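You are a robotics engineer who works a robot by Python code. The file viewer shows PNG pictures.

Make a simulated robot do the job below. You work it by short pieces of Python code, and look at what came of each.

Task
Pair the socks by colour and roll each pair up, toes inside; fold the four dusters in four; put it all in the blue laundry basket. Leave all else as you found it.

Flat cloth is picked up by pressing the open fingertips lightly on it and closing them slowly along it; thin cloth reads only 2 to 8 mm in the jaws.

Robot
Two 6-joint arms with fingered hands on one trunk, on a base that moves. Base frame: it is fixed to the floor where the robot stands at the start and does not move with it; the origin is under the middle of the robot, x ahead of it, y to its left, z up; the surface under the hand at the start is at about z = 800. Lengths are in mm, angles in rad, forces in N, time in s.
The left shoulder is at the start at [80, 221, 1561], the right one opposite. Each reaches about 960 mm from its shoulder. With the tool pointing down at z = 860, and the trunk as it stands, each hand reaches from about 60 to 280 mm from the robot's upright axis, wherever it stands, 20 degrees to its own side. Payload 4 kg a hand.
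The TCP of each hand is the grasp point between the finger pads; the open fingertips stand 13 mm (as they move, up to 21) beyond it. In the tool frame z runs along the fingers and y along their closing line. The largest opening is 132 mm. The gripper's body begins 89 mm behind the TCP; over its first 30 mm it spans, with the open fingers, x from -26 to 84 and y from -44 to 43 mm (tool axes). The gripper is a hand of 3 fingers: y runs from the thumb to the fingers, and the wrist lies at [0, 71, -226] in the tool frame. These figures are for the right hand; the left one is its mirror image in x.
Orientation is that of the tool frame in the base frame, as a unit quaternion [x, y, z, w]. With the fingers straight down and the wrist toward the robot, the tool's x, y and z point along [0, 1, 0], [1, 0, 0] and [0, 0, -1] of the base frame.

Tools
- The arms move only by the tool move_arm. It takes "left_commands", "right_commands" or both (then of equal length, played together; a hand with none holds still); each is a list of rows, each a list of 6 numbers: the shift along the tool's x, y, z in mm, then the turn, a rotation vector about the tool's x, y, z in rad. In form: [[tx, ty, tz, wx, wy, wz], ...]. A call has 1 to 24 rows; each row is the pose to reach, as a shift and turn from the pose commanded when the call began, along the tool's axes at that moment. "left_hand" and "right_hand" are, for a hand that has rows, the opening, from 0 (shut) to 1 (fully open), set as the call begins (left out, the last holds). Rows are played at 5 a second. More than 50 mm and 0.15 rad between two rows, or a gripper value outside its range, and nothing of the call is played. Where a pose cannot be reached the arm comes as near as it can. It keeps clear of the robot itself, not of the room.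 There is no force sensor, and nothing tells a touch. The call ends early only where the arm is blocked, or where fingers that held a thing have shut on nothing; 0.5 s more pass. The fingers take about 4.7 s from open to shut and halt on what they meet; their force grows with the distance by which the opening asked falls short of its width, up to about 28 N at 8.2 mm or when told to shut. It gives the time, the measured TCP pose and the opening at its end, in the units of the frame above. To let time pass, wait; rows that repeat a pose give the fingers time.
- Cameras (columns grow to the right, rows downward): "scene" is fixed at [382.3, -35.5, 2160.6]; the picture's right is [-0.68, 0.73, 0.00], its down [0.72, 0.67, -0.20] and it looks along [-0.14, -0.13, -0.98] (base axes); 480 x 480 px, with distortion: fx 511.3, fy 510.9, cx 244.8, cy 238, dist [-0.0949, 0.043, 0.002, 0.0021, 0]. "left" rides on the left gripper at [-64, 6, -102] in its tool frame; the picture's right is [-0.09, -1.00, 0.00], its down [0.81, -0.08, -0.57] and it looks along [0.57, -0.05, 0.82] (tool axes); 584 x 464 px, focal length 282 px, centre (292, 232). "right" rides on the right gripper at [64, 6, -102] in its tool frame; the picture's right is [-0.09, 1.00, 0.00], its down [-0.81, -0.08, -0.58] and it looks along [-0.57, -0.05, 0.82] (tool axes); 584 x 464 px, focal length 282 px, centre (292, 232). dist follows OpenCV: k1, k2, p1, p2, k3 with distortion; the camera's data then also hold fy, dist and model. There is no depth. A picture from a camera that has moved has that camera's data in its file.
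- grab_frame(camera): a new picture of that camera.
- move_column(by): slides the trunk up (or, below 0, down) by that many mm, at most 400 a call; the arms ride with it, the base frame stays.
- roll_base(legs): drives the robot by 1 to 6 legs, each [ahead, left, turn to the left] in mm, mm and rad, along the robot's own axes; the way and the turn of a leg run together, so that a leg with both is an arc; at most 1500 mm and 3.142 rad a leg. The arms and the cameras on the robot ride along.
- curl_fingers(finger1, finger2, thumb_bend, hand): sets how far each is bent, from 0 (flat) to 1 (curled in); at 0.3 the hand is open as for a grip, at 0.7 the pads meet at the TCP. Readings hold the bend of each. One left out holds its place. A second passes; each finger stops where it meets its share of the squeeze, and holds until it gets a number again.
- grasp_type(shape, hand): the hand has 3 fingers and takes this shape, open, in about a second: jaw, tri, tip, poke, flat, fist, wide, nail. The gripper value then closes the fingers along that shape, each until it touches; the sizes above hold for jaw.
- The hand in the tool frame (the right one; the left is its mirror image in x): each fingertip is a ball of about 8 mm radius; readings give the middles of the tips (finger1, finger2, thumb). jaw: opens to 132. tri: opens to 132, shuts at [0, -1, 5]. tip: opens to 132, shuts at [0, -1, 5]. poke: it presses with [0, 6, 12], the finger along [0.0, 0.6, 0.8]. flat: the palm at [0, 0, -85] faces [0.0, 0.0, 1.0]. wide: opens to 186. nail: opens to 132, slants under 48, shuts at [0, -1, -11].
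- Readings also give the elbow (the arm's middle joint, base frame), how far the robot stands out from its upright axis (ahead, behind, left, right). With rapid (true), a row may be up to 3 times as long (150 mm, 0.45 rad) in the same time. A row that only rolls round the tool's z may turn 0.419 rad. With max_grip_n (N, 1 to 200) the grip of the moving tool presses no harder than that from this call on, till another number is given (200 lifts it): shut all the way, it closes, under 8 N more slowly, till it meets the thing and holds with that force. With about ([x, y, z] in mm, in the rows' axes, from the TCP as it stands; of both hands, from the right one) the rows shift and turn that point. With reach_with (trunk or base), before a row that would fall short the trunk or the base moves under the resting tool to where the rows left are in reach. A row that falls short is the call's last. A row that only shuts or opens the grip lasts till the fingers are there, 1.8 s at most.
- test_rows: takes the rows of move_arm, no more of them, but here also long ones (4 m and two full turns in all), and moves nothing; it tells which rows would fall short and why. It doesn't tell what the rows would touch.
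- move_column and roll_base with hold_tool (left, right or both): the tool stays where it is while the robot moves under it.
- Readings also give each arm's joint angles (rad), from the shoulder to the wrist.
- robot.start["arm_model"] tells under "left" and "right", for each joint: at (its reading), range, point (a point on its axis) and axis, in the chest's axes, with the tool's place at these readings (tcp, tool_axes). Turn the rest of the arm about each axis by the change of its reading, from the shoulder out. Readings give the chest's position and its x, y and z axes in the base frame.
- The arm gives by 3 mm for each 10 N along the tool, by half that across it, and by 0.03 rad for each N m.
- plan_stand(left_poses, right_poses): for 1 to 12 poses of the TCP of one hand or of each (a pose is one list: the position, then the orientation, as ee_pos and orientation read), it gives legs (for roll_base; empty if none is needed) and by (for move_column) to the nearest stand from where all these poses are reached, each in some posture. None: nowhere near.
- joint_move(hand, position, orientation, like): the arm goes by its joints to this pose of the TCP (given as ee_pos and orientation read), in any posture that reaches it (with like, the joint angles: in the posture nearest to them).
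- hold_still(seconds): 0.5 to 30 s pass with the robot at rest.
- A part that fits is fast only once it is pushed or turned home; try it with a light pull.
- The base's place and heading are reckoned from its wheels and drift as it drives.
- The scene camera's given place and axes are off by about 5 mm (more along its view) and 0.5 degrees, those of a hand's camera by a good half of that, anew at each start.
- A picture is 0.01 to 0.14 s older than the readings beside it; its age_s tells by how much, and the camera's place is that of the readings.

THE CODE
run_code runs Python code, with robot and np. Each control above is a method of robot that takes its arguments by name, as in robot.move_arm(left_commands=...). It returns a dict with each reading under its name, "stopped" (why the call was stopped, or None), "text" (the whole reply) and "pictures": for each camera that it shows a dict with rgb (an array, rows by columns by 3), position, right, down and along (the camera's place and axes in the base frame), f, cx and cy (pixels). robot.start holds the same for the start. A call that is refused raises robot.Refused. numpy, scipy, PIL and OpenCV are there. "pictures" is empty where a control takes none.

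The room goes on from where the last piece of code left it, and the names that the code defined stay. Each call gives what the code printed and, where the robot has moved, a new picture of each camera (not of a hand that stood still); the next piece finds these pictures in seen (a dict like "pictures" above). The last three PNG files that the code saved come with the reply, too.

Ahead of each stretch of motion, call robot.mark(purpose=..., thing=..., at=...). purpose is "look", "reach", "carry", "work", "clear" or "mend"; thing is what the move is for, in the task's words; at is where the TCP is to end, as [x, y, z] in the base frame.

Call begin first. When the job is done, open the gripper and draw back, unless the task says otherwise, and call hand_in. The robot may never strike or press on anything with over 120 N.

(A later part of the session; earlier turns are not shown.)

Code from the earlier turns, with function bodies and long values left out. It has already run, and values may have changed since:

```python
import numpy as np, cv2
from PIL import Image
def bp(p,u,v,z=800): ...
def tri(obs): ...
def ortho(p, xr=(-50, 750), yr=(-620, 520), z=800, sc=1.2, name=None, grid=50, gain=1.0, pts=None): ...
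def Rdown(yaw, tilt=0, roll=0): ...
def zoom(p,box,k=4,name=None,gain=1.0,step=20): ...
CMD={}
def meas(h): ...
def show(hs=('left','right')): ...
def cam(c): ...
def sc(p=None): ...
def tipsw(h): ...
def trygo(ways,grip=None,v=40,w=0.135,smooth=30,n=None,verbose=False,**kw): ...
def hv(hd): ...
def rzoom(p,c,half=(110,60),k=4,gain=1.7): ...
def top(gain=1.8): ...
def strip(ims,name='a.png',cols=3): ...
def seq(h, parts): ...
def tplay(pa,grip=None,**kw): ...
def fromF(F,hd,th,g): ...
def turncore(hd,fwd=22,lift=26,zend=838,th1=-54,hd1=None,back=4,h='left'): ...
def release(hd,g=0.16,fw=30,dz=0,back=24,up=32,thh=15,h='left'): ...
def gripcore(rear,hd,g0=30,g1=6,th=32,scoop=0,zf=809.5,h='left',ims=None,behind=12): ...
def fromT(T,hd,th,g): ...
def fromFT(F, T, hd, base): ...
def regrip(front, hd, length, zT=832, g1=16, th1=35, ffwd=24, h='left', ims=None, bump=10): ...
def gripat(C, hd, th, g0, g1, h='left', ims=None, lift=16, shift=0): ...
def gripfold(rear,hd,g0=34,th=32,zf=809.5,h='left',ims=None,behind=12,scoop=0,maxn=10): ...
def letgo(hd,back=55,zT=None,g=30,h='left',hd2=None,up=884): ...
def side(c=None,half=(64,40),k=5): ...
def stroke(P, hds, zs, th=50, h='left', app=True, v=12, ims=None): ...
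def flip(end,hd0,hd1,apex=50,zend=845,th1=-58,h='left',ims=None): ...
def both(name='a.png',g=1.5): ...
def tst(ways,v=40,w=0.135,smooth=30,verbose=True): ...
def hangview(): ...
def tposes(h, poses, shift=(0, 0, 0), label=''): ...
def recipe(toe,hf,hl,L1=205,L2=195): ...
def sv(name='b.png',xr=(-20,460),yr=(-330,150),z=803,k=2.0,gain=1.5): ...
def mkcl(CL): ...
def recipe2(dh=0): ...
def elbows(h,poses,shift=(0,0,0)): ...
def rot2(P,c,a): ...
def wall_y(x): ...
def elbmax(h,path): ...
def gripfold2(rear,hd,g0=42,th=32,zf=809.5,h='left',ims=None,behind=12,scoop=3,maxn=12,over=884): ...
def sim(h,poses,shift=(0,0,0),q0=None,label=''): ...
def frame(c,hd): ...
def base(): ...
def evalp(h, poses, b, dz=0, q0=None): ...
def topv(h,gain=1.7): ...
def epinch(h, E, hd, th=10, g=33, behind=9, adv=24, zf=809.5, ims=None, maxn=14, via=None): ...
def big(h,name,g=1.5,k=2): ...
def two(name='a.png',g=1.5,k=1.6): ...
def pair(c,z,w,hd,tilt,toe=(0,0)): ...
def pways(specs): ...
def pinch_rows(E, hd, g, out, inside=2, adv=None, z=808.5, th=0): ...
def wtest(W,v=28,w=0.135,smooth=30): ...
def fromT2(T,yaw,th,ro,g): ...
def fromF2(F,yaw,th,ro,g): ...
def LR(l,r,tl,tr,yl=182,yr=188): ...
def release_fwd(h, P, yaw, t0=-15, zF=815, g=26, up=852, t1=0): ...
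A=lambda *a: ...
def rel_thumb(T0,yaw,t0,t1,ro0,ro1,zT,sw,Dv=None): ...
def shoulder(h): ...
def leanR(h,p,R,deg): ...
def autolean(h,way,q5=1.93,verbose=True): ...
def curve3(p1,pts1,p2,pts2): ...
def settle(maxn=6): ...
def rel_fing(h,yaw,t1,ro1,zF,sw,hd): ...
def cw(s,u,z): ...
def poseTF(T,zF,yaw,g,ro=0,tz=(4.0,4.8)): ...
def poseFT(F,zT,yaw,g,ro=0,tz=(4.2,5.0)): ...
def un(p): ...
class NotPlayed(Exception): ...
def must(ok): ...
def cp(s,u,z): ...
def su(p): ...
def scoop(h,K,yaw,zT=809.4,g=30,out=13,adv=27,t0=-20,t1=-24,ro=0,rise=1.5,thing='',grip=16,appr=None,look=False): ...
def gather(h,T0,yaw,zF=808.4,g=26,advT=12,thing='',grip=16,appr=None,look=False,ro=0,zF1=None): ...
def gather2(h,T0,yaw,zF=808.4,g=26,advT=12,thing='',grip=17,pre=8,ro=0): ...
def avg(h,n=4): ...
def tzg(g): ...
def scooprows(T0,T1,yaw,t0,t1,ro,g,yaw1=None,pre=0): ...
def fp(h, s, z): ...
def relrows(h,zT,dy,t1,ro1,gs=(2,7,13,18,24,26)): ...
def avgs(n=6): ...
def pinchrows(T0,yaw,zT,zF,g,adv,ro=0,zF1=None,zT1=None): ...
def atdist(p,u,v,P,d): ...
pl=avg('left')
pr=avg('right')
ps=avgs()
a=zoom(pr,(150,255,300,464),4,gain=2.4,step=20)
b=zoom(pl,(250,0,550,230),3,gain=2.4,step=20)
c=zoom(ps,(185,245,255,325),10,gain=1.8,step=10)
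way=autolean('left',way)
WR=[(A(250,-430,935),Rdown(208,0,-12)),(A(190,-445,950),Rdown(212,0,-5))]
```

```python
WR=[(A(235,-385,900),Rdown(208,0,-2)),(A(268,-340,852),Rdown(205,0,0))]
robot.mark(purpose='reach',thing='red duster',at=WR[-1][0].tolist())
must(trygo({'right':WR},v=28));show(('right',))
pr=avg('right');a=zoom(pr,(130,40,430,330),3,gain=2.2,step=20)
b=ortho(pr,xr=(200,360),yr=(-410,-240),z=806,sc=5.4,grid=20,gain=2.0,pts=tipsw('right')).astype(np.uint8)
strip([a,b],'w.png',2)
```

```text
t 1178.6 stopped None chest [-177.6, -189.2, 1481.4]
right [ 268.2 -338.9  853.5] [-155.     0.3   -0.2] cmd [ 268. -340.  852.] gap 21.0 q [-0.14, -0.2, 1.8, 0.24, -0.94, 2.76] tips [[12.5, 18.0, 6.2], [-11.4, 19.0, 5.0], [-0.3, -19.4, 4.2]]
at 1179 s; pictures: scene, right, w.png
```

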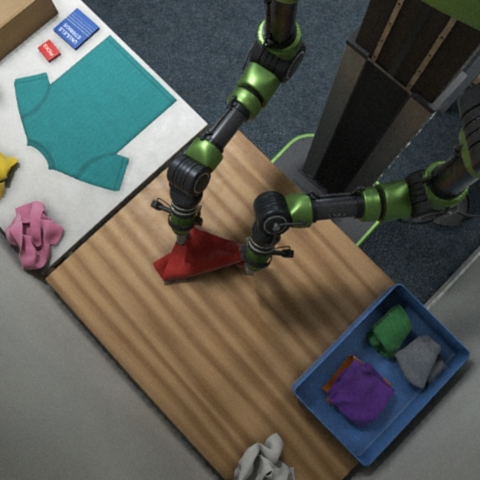

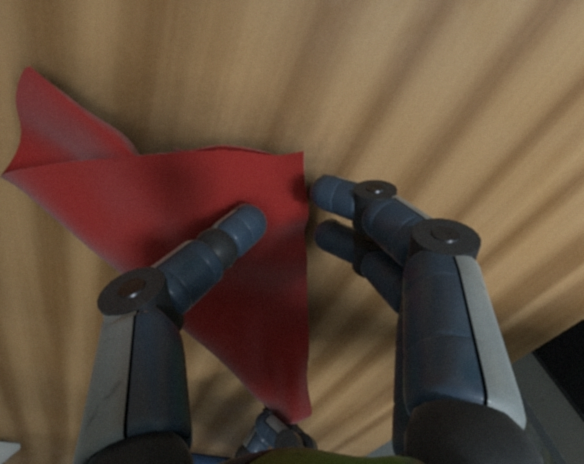

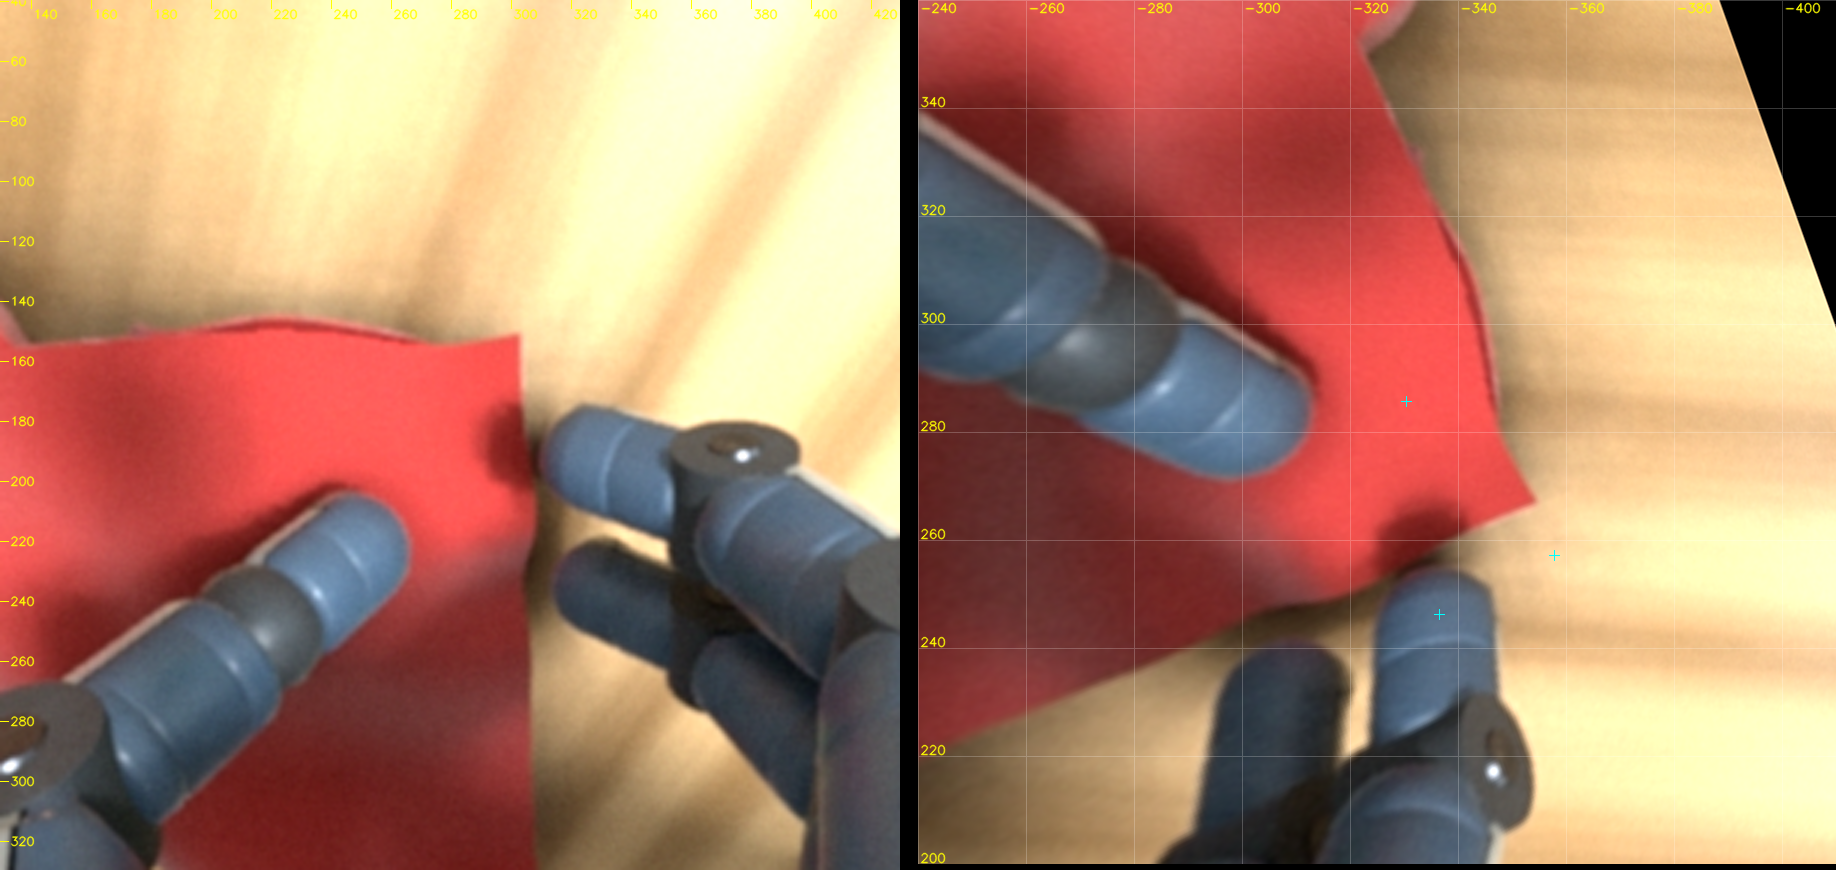

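```python
ps=avgs()
a=zoom(ps,(140,205,260,295),9,gain=1.8,step=10,name='x.png')
pl=avg('left');Image.fromarray(zoom(pl,(190,230,380,360),5,gain=2.4,step=20)).save('y.png')
```

```text
at 1179 s; pictures: x.png, y.png
```

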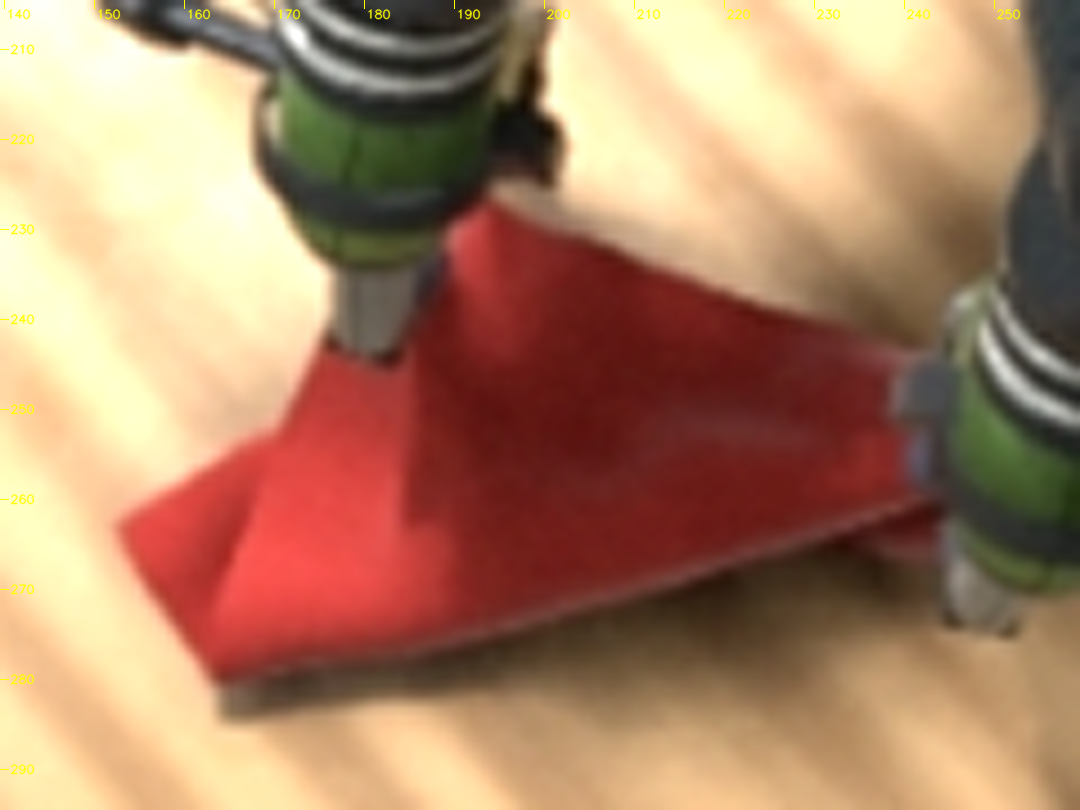

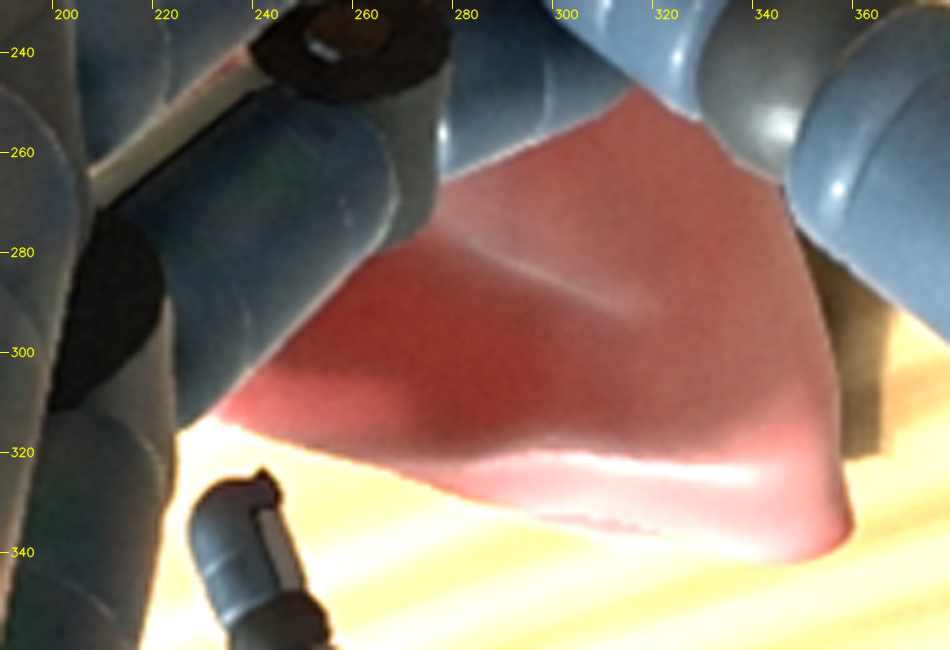

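```python
def camat(p,h,P2,R2):
    P1,R1=meas(h);q=dict(p);M=R2@R1.T
    q['position']=np.array(P2)+M@(np.array(p['position'])-P1)
    for k in ('right','down','along'): q[k]=M@np.array(p[k])
    return q
pr0=camat(pr,'right',A(190.2,-444.6,950.9),Rdown(-147.8,0.3,-5.1))
print(tri([(pr,303,151),(pr0,170,166)]))
print(tri([(pr,136,154),(pr0,72,157)]))
for uv in [(306,217),(304,240),(306,300),(308,360)]:
    print(uv,[np.round(bp(pr,*uv,z)) for z in (806,820,835,850)])
for uv in [(172,205),(183,225),(187,240)]:
    print(uv,[np.round(bp(pr0,*uv,z)) for z in (806,820,835,850)])
```

```text
(array([ 267.77534471, -356.37145962,  812.95363976]), [array([0.2, 0.6]), array([-0.2, -0.4])])
(array([ 348.93823467, -324.27505092,  810.24851017]), [array([2.2, 1.3]), array([-1.4, -0.8])])
(306, 217) [array([ 250., -316.,  806.]), array([ 254., -324.,  820.]), array([ 258., -332.,  835.]), array([ 262., -341.,  850.])]
(304, 240) [array([ 245., -299.,  806.]), array([ 249., -308.,  820.]), array([ 254., -319.,  835.]), array([ 258., -329.,  850.])]
(306, 300) [array([ 222., -244.,  806.]), array([ 229., -259.,  820.]), array([ 235., -275.,  835.]), array([ 242., -291.,  850.])]
(308, 360) [array([ 190., -166.,  806.]), array([ 199., -188.,  820.]), array([ 209., -212.,  835.]), array([ 219., -235.,  850.])]
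(172, 205) [array([ 258., -308.,  806.]), array([ 256., -319.,  820.]), array([ 254., -332.,  835.]), array([ 252., -345.,  850.])]
(183, 225) [array([ 242., -286.,  806.]), array([ 241., -299.,  820.]), array([ 240., -313.,  835.]), array([ 239., -327.,  850.])]
(187, 240) [array([ 233., -266.,  806.]), array([ 232., -280.,  820.]), array([ 232., -296.,  835.]), array([ 231., -311.,  850.])]
at 1179 s; pictures: none, as the robot has not moved
```

```python
yw=207;g=24
F0=A(248.5,-346.5,807.8)
P,R=fromF2(F0,yw,24,0,g)
way=[(P+A(-2,-1,18),Rdown(yw,16,0)),(P+A(0,0,6),R),(P,R)]
if wtest({'right':way},v=12,smooth=8):
    robot.mark(purpose='reach',thing='red duster',at=P.tolist())
    must(trygo({'right':way},{'right':g/132},v=12,smooth=8));show(('right',));print(np.round(tipsw('right'),1))
    pr=avg('right');a=zoom(pr,(170,90,420,340),4,gain=2.4,step=20,name='w.png')
```

```text
right n 5 err 0.2@1 margin 0.32 dq 0.33 step 11 0.120 zmin 821 wrist xmax 188 ymax -377 zmin 998 qend [-0.0, -0.36, 1.68, 1.06, -0.49, 1.92]
    ['every row is in reach'] 
t 1180.3 stopped None chest [-177.9, -189.3, 1481.4]
right [ 262.9 -338.7  821.2] [-153.1   24.2   -0.3] cmd [ 263.  -339.1  820.5] gap 25.2 q [-0.01, -0.37, 1.7, 1.06, -0.49, 1.92] tips [[12.7, 20.0, 4.7], [-11.8, 20.0, 5.4], [-0.3, -21.1, 4.0]]
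[[ 254.1 -357.4  808.7]
 [ 243.2 -335.4  808.1]
 [ 281.4 -329.   826.2]]
at 1180 s; pictures: scene, right, w.png
```

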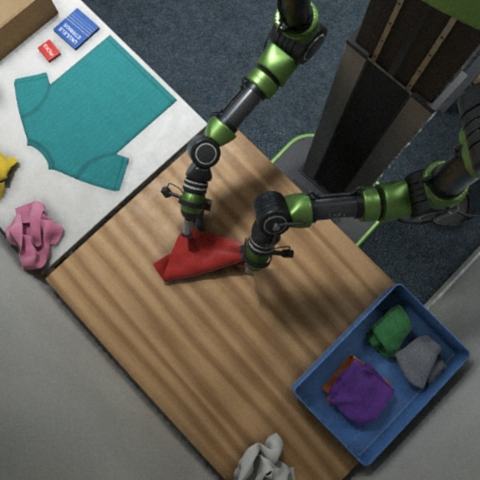

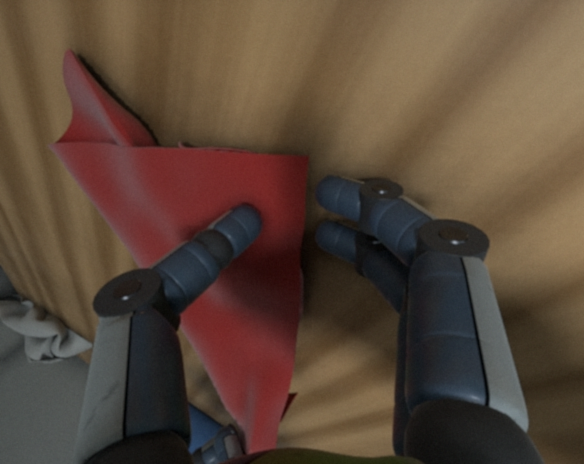

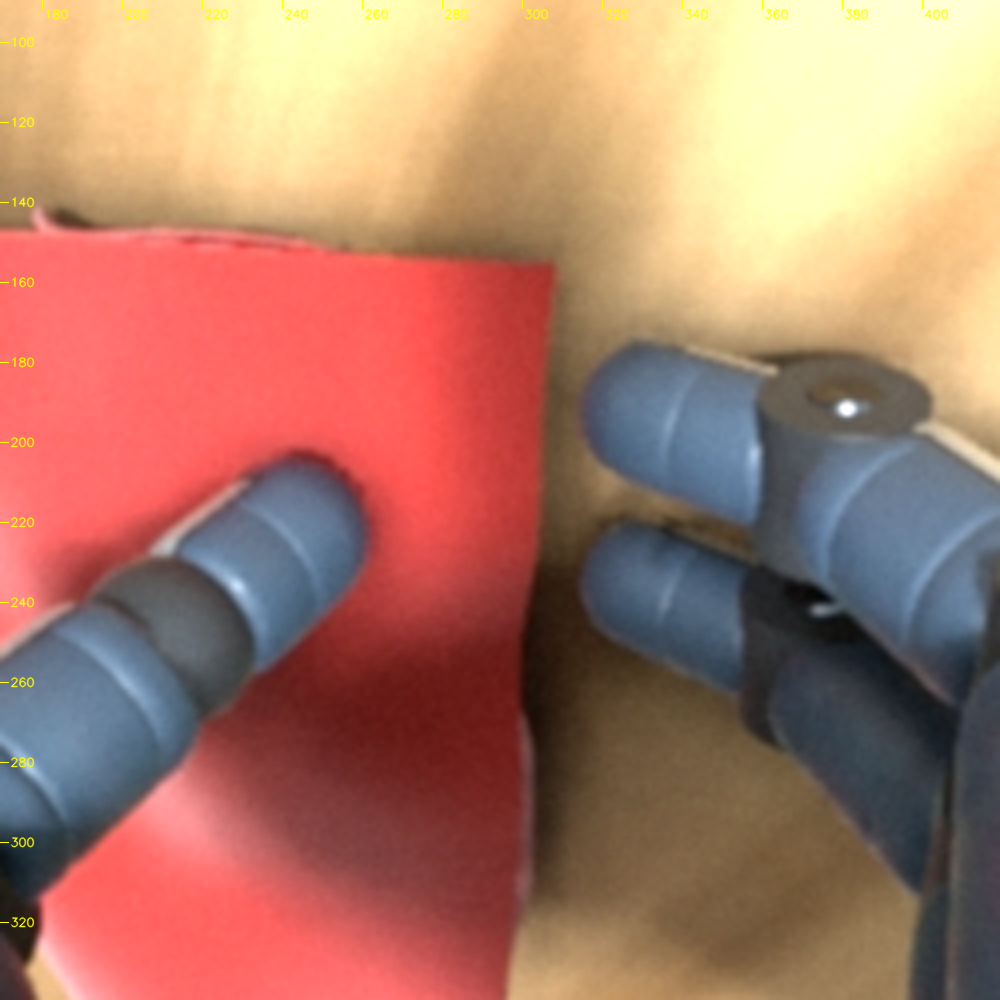

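```python
Yi=-hv(yw)
spec=[(5,0,19.5),(10,0,14),(14,0.5,8.5),(16.5,2,3),(17,4,-2),(17,5,-3),(17,5,-3)]
rows=[fromF2(F0+Yi*a+A(0,0,0.4+dz),yw,24,0,gg) for a,dz,gg in spec]
robot.mark(purpose='work',thing='red duster',at=rows[-1][0].tolist())
must(tplay({'right':rows},{'right':0},max_grip_n=18))
print(np.round(tipsw('right'),1));i1=zoom(cam('right'),(170,110,400,330),3,gain=2.4,step=20)
p0,R0=CMD['right']
robot.mark(purpose='carry',thing='red duster',at=(p0+A(-8,-8,50)).tolist())
must(trygo({'right':[(p0+A(-1,-1,18),Rdown(yw,20,0)),(p0+A(-8,-8,50),Rdown(206,8,-3))]},v=14,smooth=8))
show(('right',))
i2=zoom(avg('right'),(170,110,400,330),3,gain=2.4,step=20)
strip([i1,i2],'r.png',3);two('g.png',1.8,1.4)
```

```text
[[ 271.  -349.1  813.9]
 [ 260.1 -326.3  813.1]
 [ 275.7 -332.7  818.2]]
t 1184.0 stopped None chest [-177.9, -189.3, 1481.4]
right [ 259.1 -345.1  871.8] [-154.1    8.    -3. ] cmd [ 259.1 -345.   870.4] gap 0.0 q [-0.04, -0.29, 1.9, 0.45, -0.88, 2.58] tips [[11.5, 1.6, 4.0], [-11.8, 5.3, 5.4], [-0.2, -5.3, 4.9]]
at 1184 s; pictures: scene, right, r.png, g.png
```

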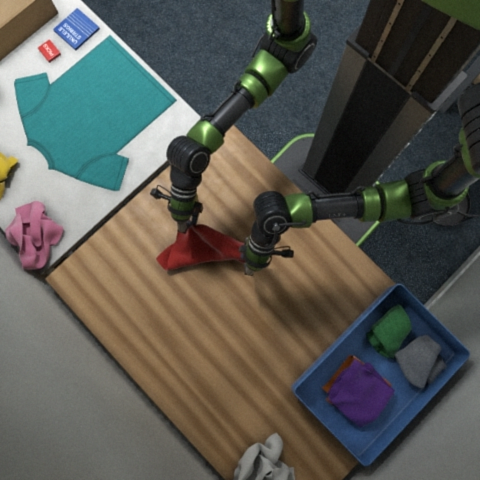

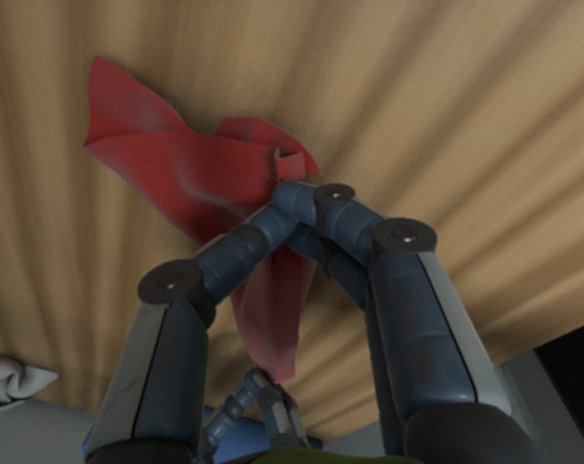

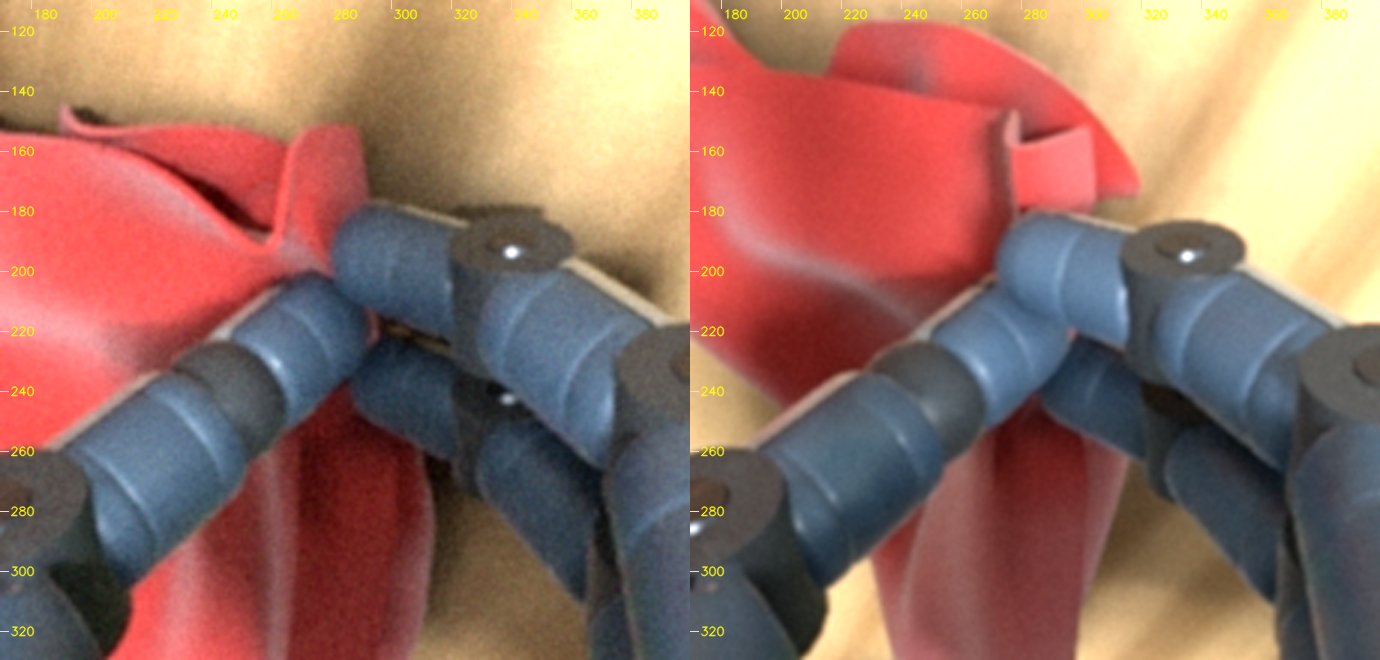

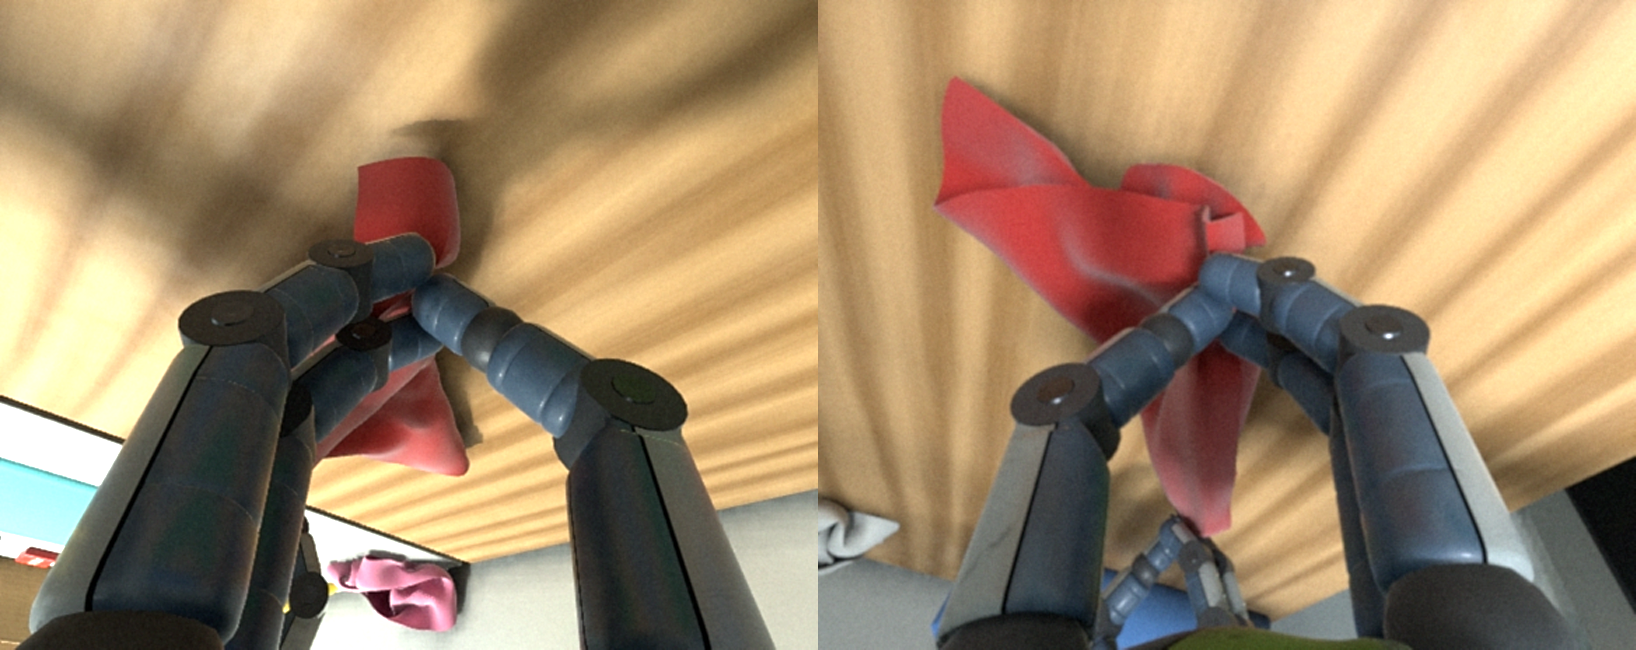

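```python
WL=autolean('left',[(A(232,-163,940),Rdown(205,-6,6)),(A(238,-155,1010),Rdown(195,-14,4)),(A(235,-150,1062),Rdown(188,-18,4))])
WR=autolean('right',[(A(252,-340,940),Rdown(204,-2,-3)),(A(243,-335,1010),Rdown(201,-12,-3)),(A(235,-331,1062),Rdown(199,-18,-3))])
if wtest({'left':WL,'right':WR},v=22):
    robot.mark(purpose='work',thing='red duster',at=WL[-1][0].tolist())
    must(trygo({'left':WL,'right':WR},v=22));settle(8);show()
    two('g.png',1.8,1.5);sv('b.png',xr=(120,400),yr=(-440,-40),z=1000,k=2.4,gain=1.6)
```

```text
left leans [0, 0, 0] [[-155.0, -6.0, 6.0], [-165.0, -14.0, 4.0], [-172.0, -18.0, 4.0]]
right leans [0, 0, 32] [[-156.0, -2.0, -3.0], [-159.0, -12.0, -3.0], [-161.1, 13.8, 0.3]]
left n 11 err 0.2@10 margin 0.12 dq 0.11 step 19 0.062 zmin 883 wrist xmax 235 ymax -134 zmin 1109 qend [-0.46, 0.12, 2.12, -0.18, -1.89, -2.59]
right n 11 err 0.6@7 margin 0.00 dq 0.14 step 21 0.130 zmin 883 wrist xmax 224 ymax -354 zmin 1099 qend [-0.18, -0.33, 2.46, 0.13, -1.2, 3.0]
    ['every row is in reach'] (302, array([-114.,   44., 1105.]))
settle 2 0
t 1186.9 stopped None chest [-177.5, -189.4, 1481.4]
left [ 234.4 -149.9 1062.2] [-172.1  -18.     3.9] cmd [ 235. -150. 1062.] gap 0.0 q [-0.46, 0.11, 2.14, -0.18, -1.89, -2.59] tips [[-12.3, 4.3, 4.9], [12.2, -2.8, 3.8], [-0.2, -6.6, 1.6]]
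right [ 234.4 -331.  1063.2] [-161.1   13.8    0. ] cmd [ 235. -331. 1062.] gap 0.0 q [-0.19, -0.34, 2.47, 0.13, -1.2, 3.01] tips [[11.3, 1.4, 4.2], [-11.8, 5.3, 5.4], [-0.2, -5.3, 4.9]]
at 1188 s; pictures: scene, right, left, g.png, b.png
```

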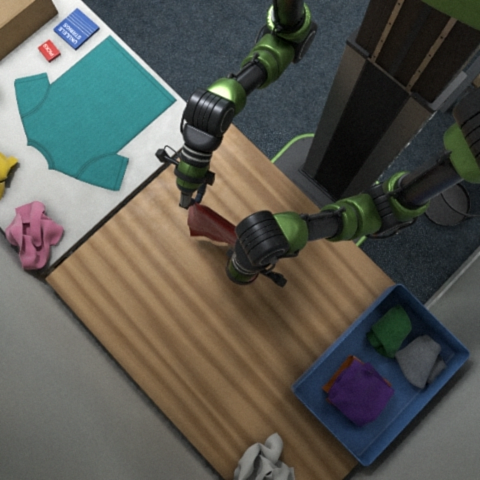

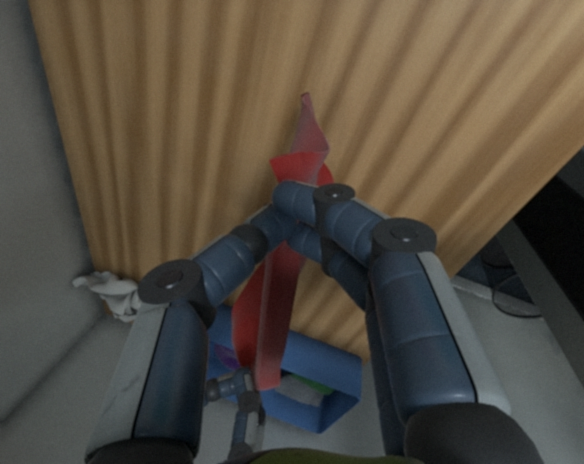

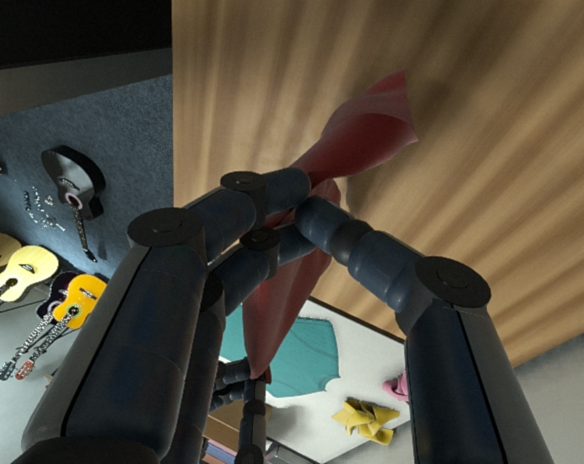

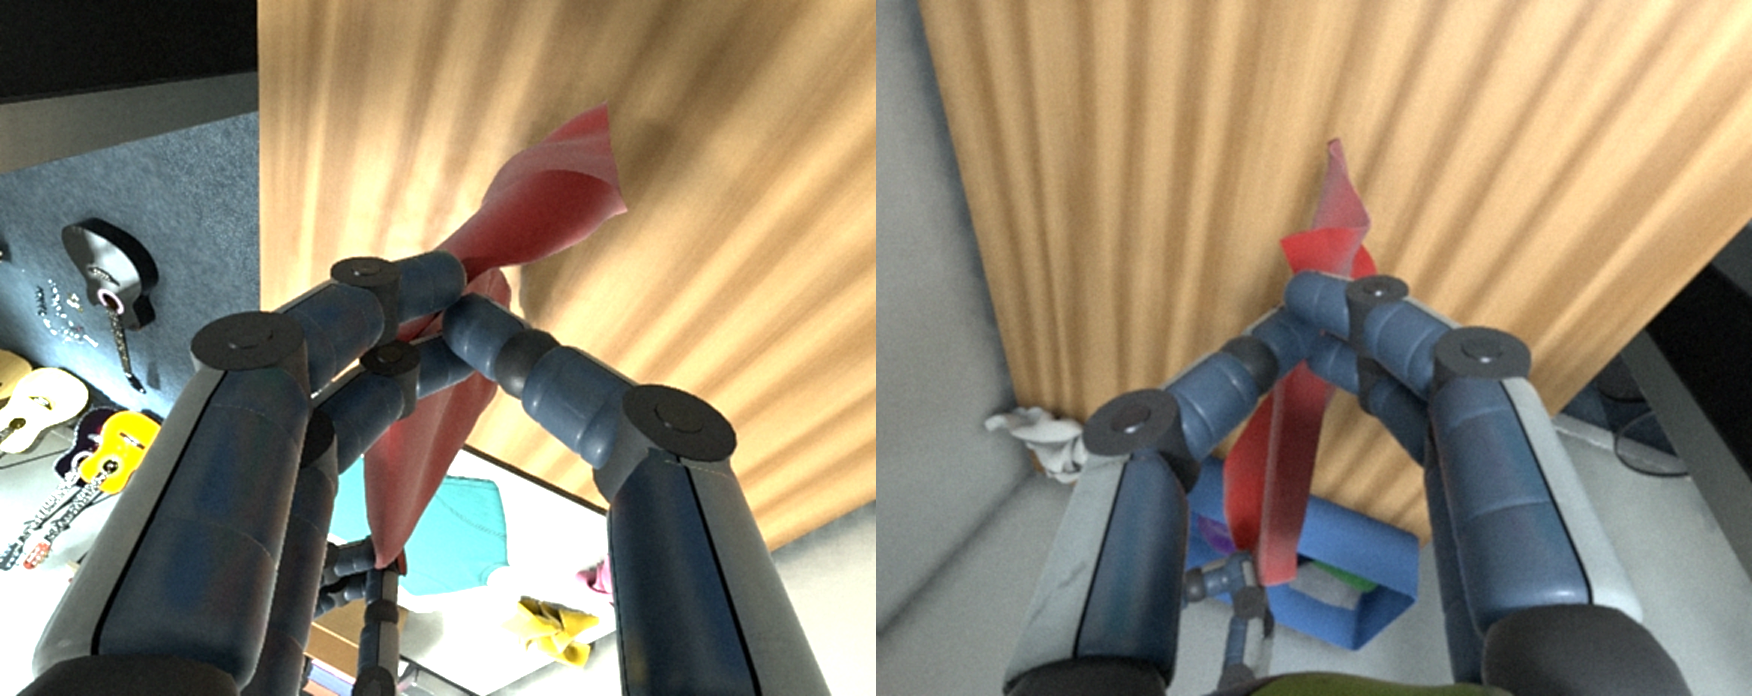

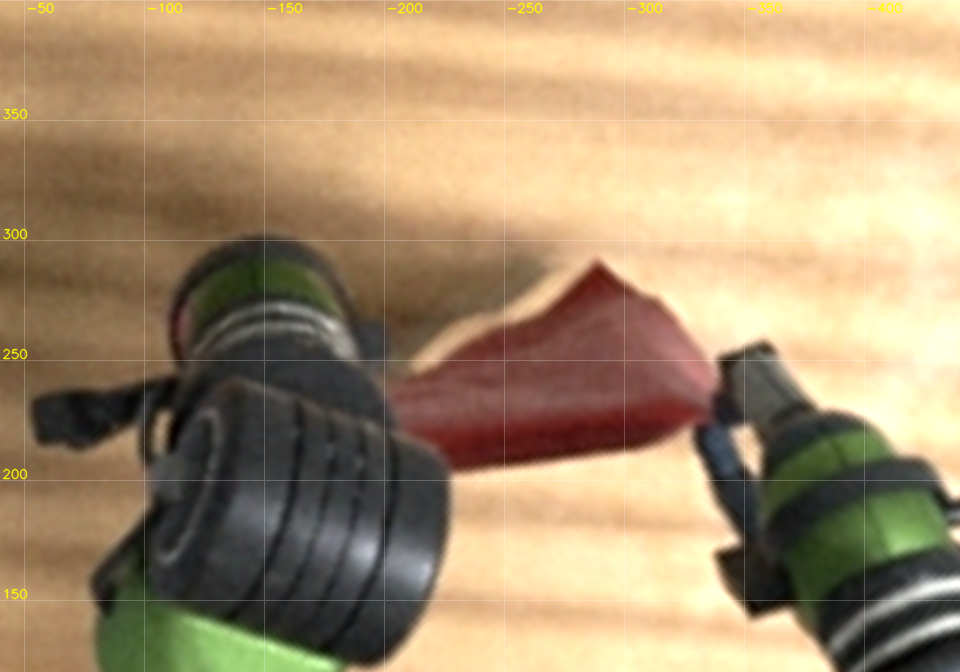

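```python
pl=avg('left');pr=avg('right');ps=avgs()
a=zoom(pl,(235,55,435,395),3,gain=2.6,step=20)
b=zoom(pr,(205,80,365,420),3,gain=2.4,step=20)
c=zoom(ps,(175,190,265,290),10,gain=1.8,step=10)
strip([a,b,c],'z.png',3)
```

```text
at 1188 s; pictures: none, as the robot has not moved
```

View /workdir/runs/start0/z.png

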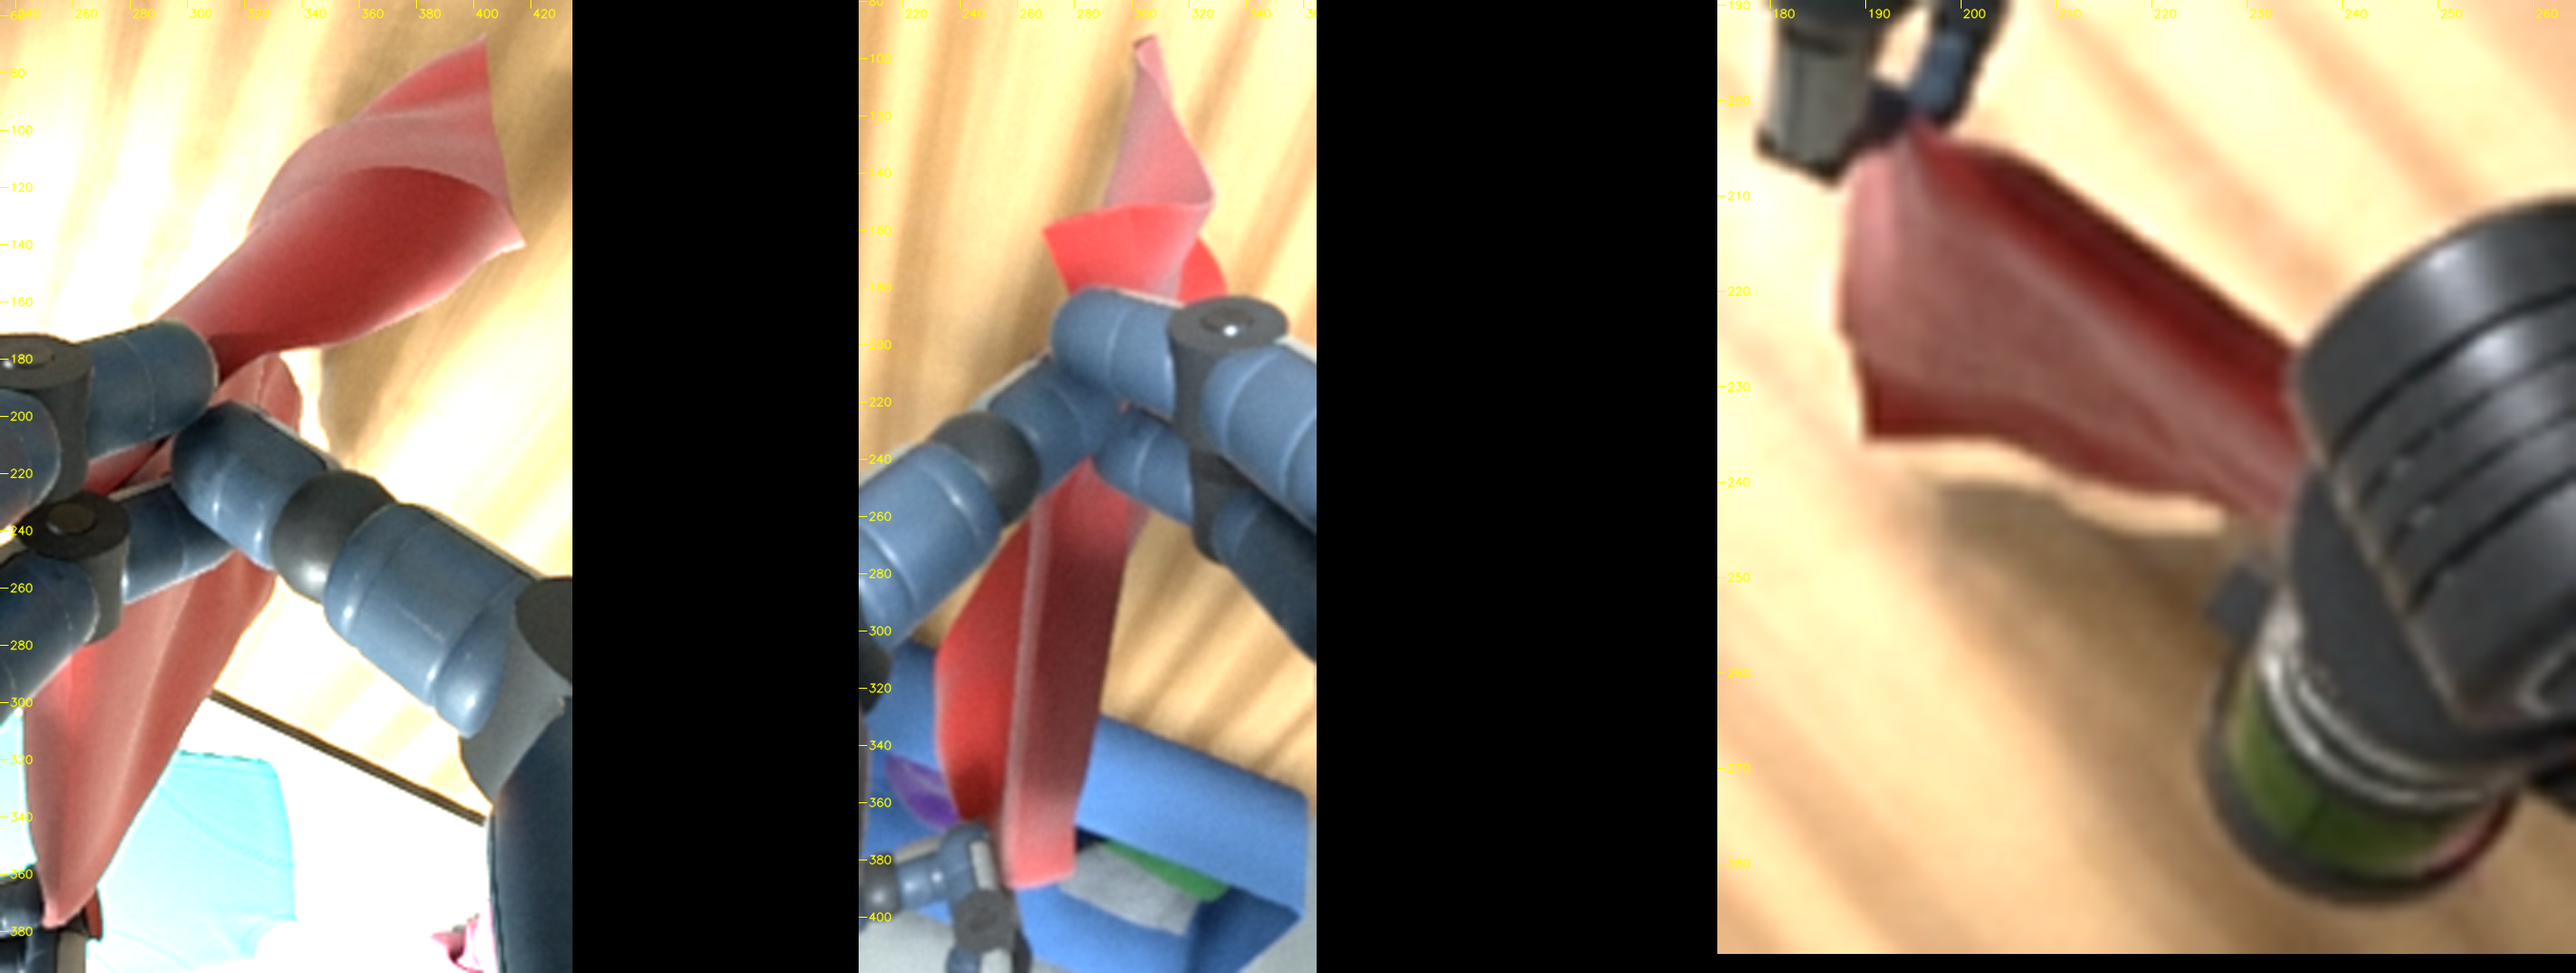

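```python
print(tri([(pr,305,93),(ps,190,235.3)]))
XZ=[(205,1035),(218,1010),(258,992),(315,948),(378,893)]
WL=[(A(x,-150,z),Rdown(188,t,4)) for (x,z),t in zip(XZ,[-16,-14,-12,-10,-8])]
WR=[(A(x,-333,z),Rdown(y,t,-2)) for (x,z),t,y in zip(XZ,[12,8,4,0,-3],[202,202,202,201,200])]
if wtest({'left':WL,'right':WR},v=20):
    robot.mark(purpose='work',thing='red duster',at=WL[-1][0].tolist())
    must(trygo({'left':WL,'right':WR},v=18));show()
    two('g.png',1.8,1.5);sv('b.png',xr=(140,440),yr=(-440,-40),z=803,k=2.4,gain=1.6)
```

```text
(array([ 277.77067718, -328.26688976,  825.30878576]), [array([0.1, 0.1]), array([-0.1,  0. ])])
left n 14 err 0.2@0 margin 0.14 dq 0.08 step 20 0.027 zmin 893 wrist xmax 337 ymax -134 zmin 1126 qend [-0.37, 0.24, 1.44, -0.24, -1.17, -2.56]
right n 14 err 0.2@13 margin 0.03 dq 0.09 step 20 0.049 zmin 893 wrist xmax 325 ymax -360 zmin 1122 qend [-0.12, 0.13, 1.57, 0.19, -1.08, 2.88]
    ['every row is in reach'] (329, array([ -69.,   16., 1106.]))
t 1192.1 stopped None chest [-175.8, -189.3, 1481.4]
left [ 377.3 -150.7  893.7] [-172.1   -7.9    3.9] cmd [ 378. -150.  893.] gap 0.0 q [-0.37, 0.23, 1.46, -0.24, -1.18, -2.56] tips [[-12.3, 4.3, 4.9], [12.2, -2.8, 3.8], [-0.2, -6.6, 1.6]]
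right [ 377.9 -332.1  894.3] [-159.8   -3.    -2.1] cmd [ 378. -333.  893.] gap 0.0 q [-0.12, 0.12, 1.59, 0.19, -1.09, 2.89] tips [[11.3, 1.4, 4.2], [-11.8, 5.3, 5.4], [-0.2, -5.3, 4.9]]
at 1192 s; pictures: scene, right, left, g.png, b.png
```

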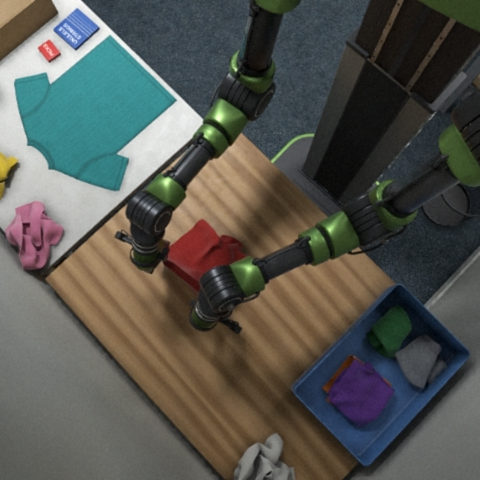

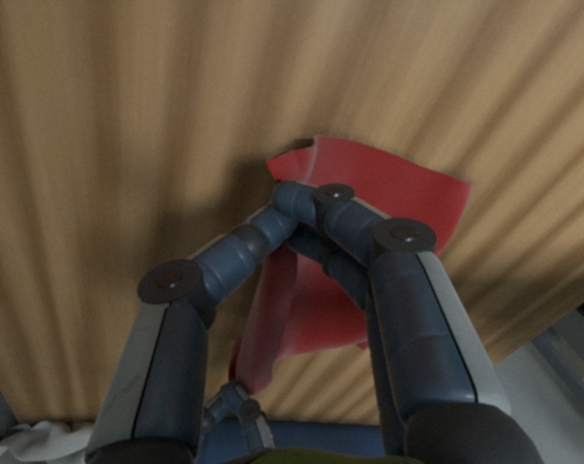

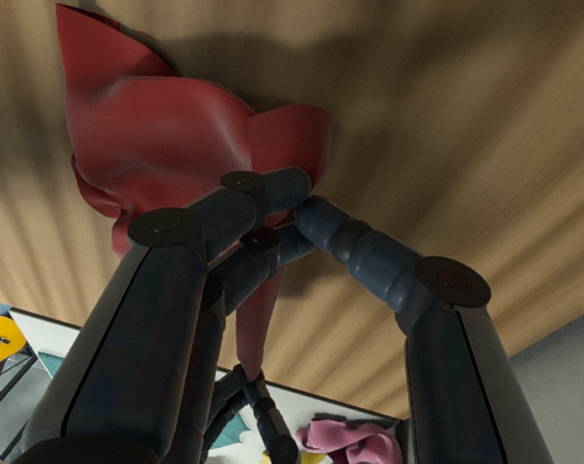

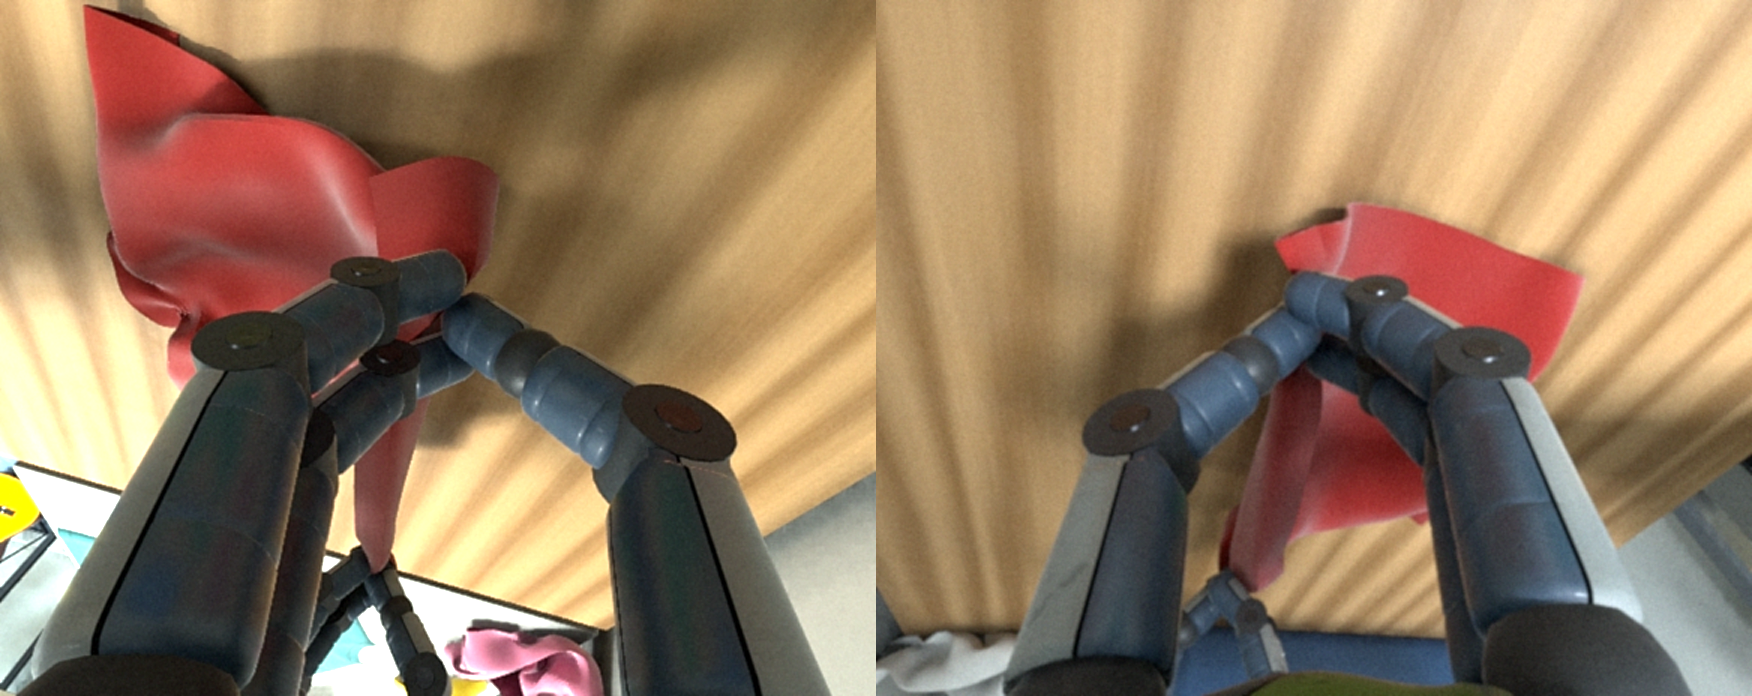

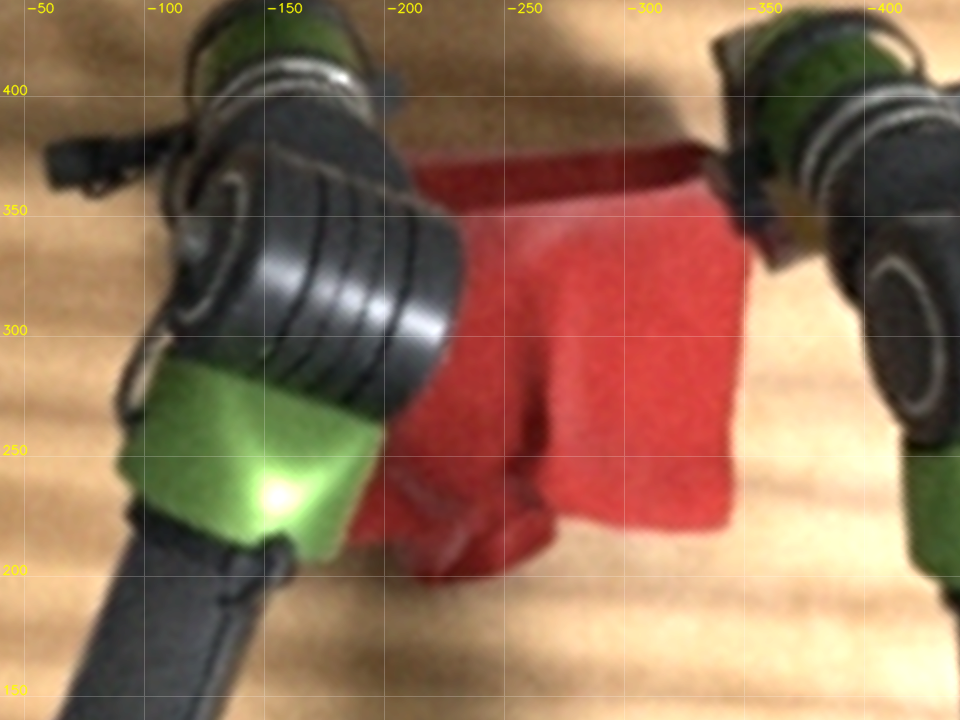

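```python
import inspect, time
show(); sv('b.png',xr=(100,660),yr=(-480,60),k=1.8); two('a.png'); Image.fromarray(sc()['rgb']).resize((960,960),Image.BICUBIC).save('c.png')
```

```text
t 1192.1 stopped None chest [-175.8, -189.3, 1481.4]
left [ 377.3 -150.7  893.7] [-172.1   -7.9    3.9] cmd [ 378. -150.  893.] gap 0.0 q [-0.37, 0.23, 1.46, -0.24, -1.18, -2.56] tips [[-12.3, 4.3, 4.9], [12.2, -2.8, 3.8], [-0.2, -6.6, 1.6]]
right [ 377.9 -332.1  894.3] [-159.8   -3.    -2.1] cmd [ 378. -333.  893.] gap 0.0 q [-0.12, 0.12, 1.59, 0.19, -1.09, 2.89] tips [[11.3, 1.4, 4.2], [-11.8, 5.3, 5.4], [-0.2, -5.3, 4.9]]
at 1192 s; pictures: b.png, a.png, c.png
```

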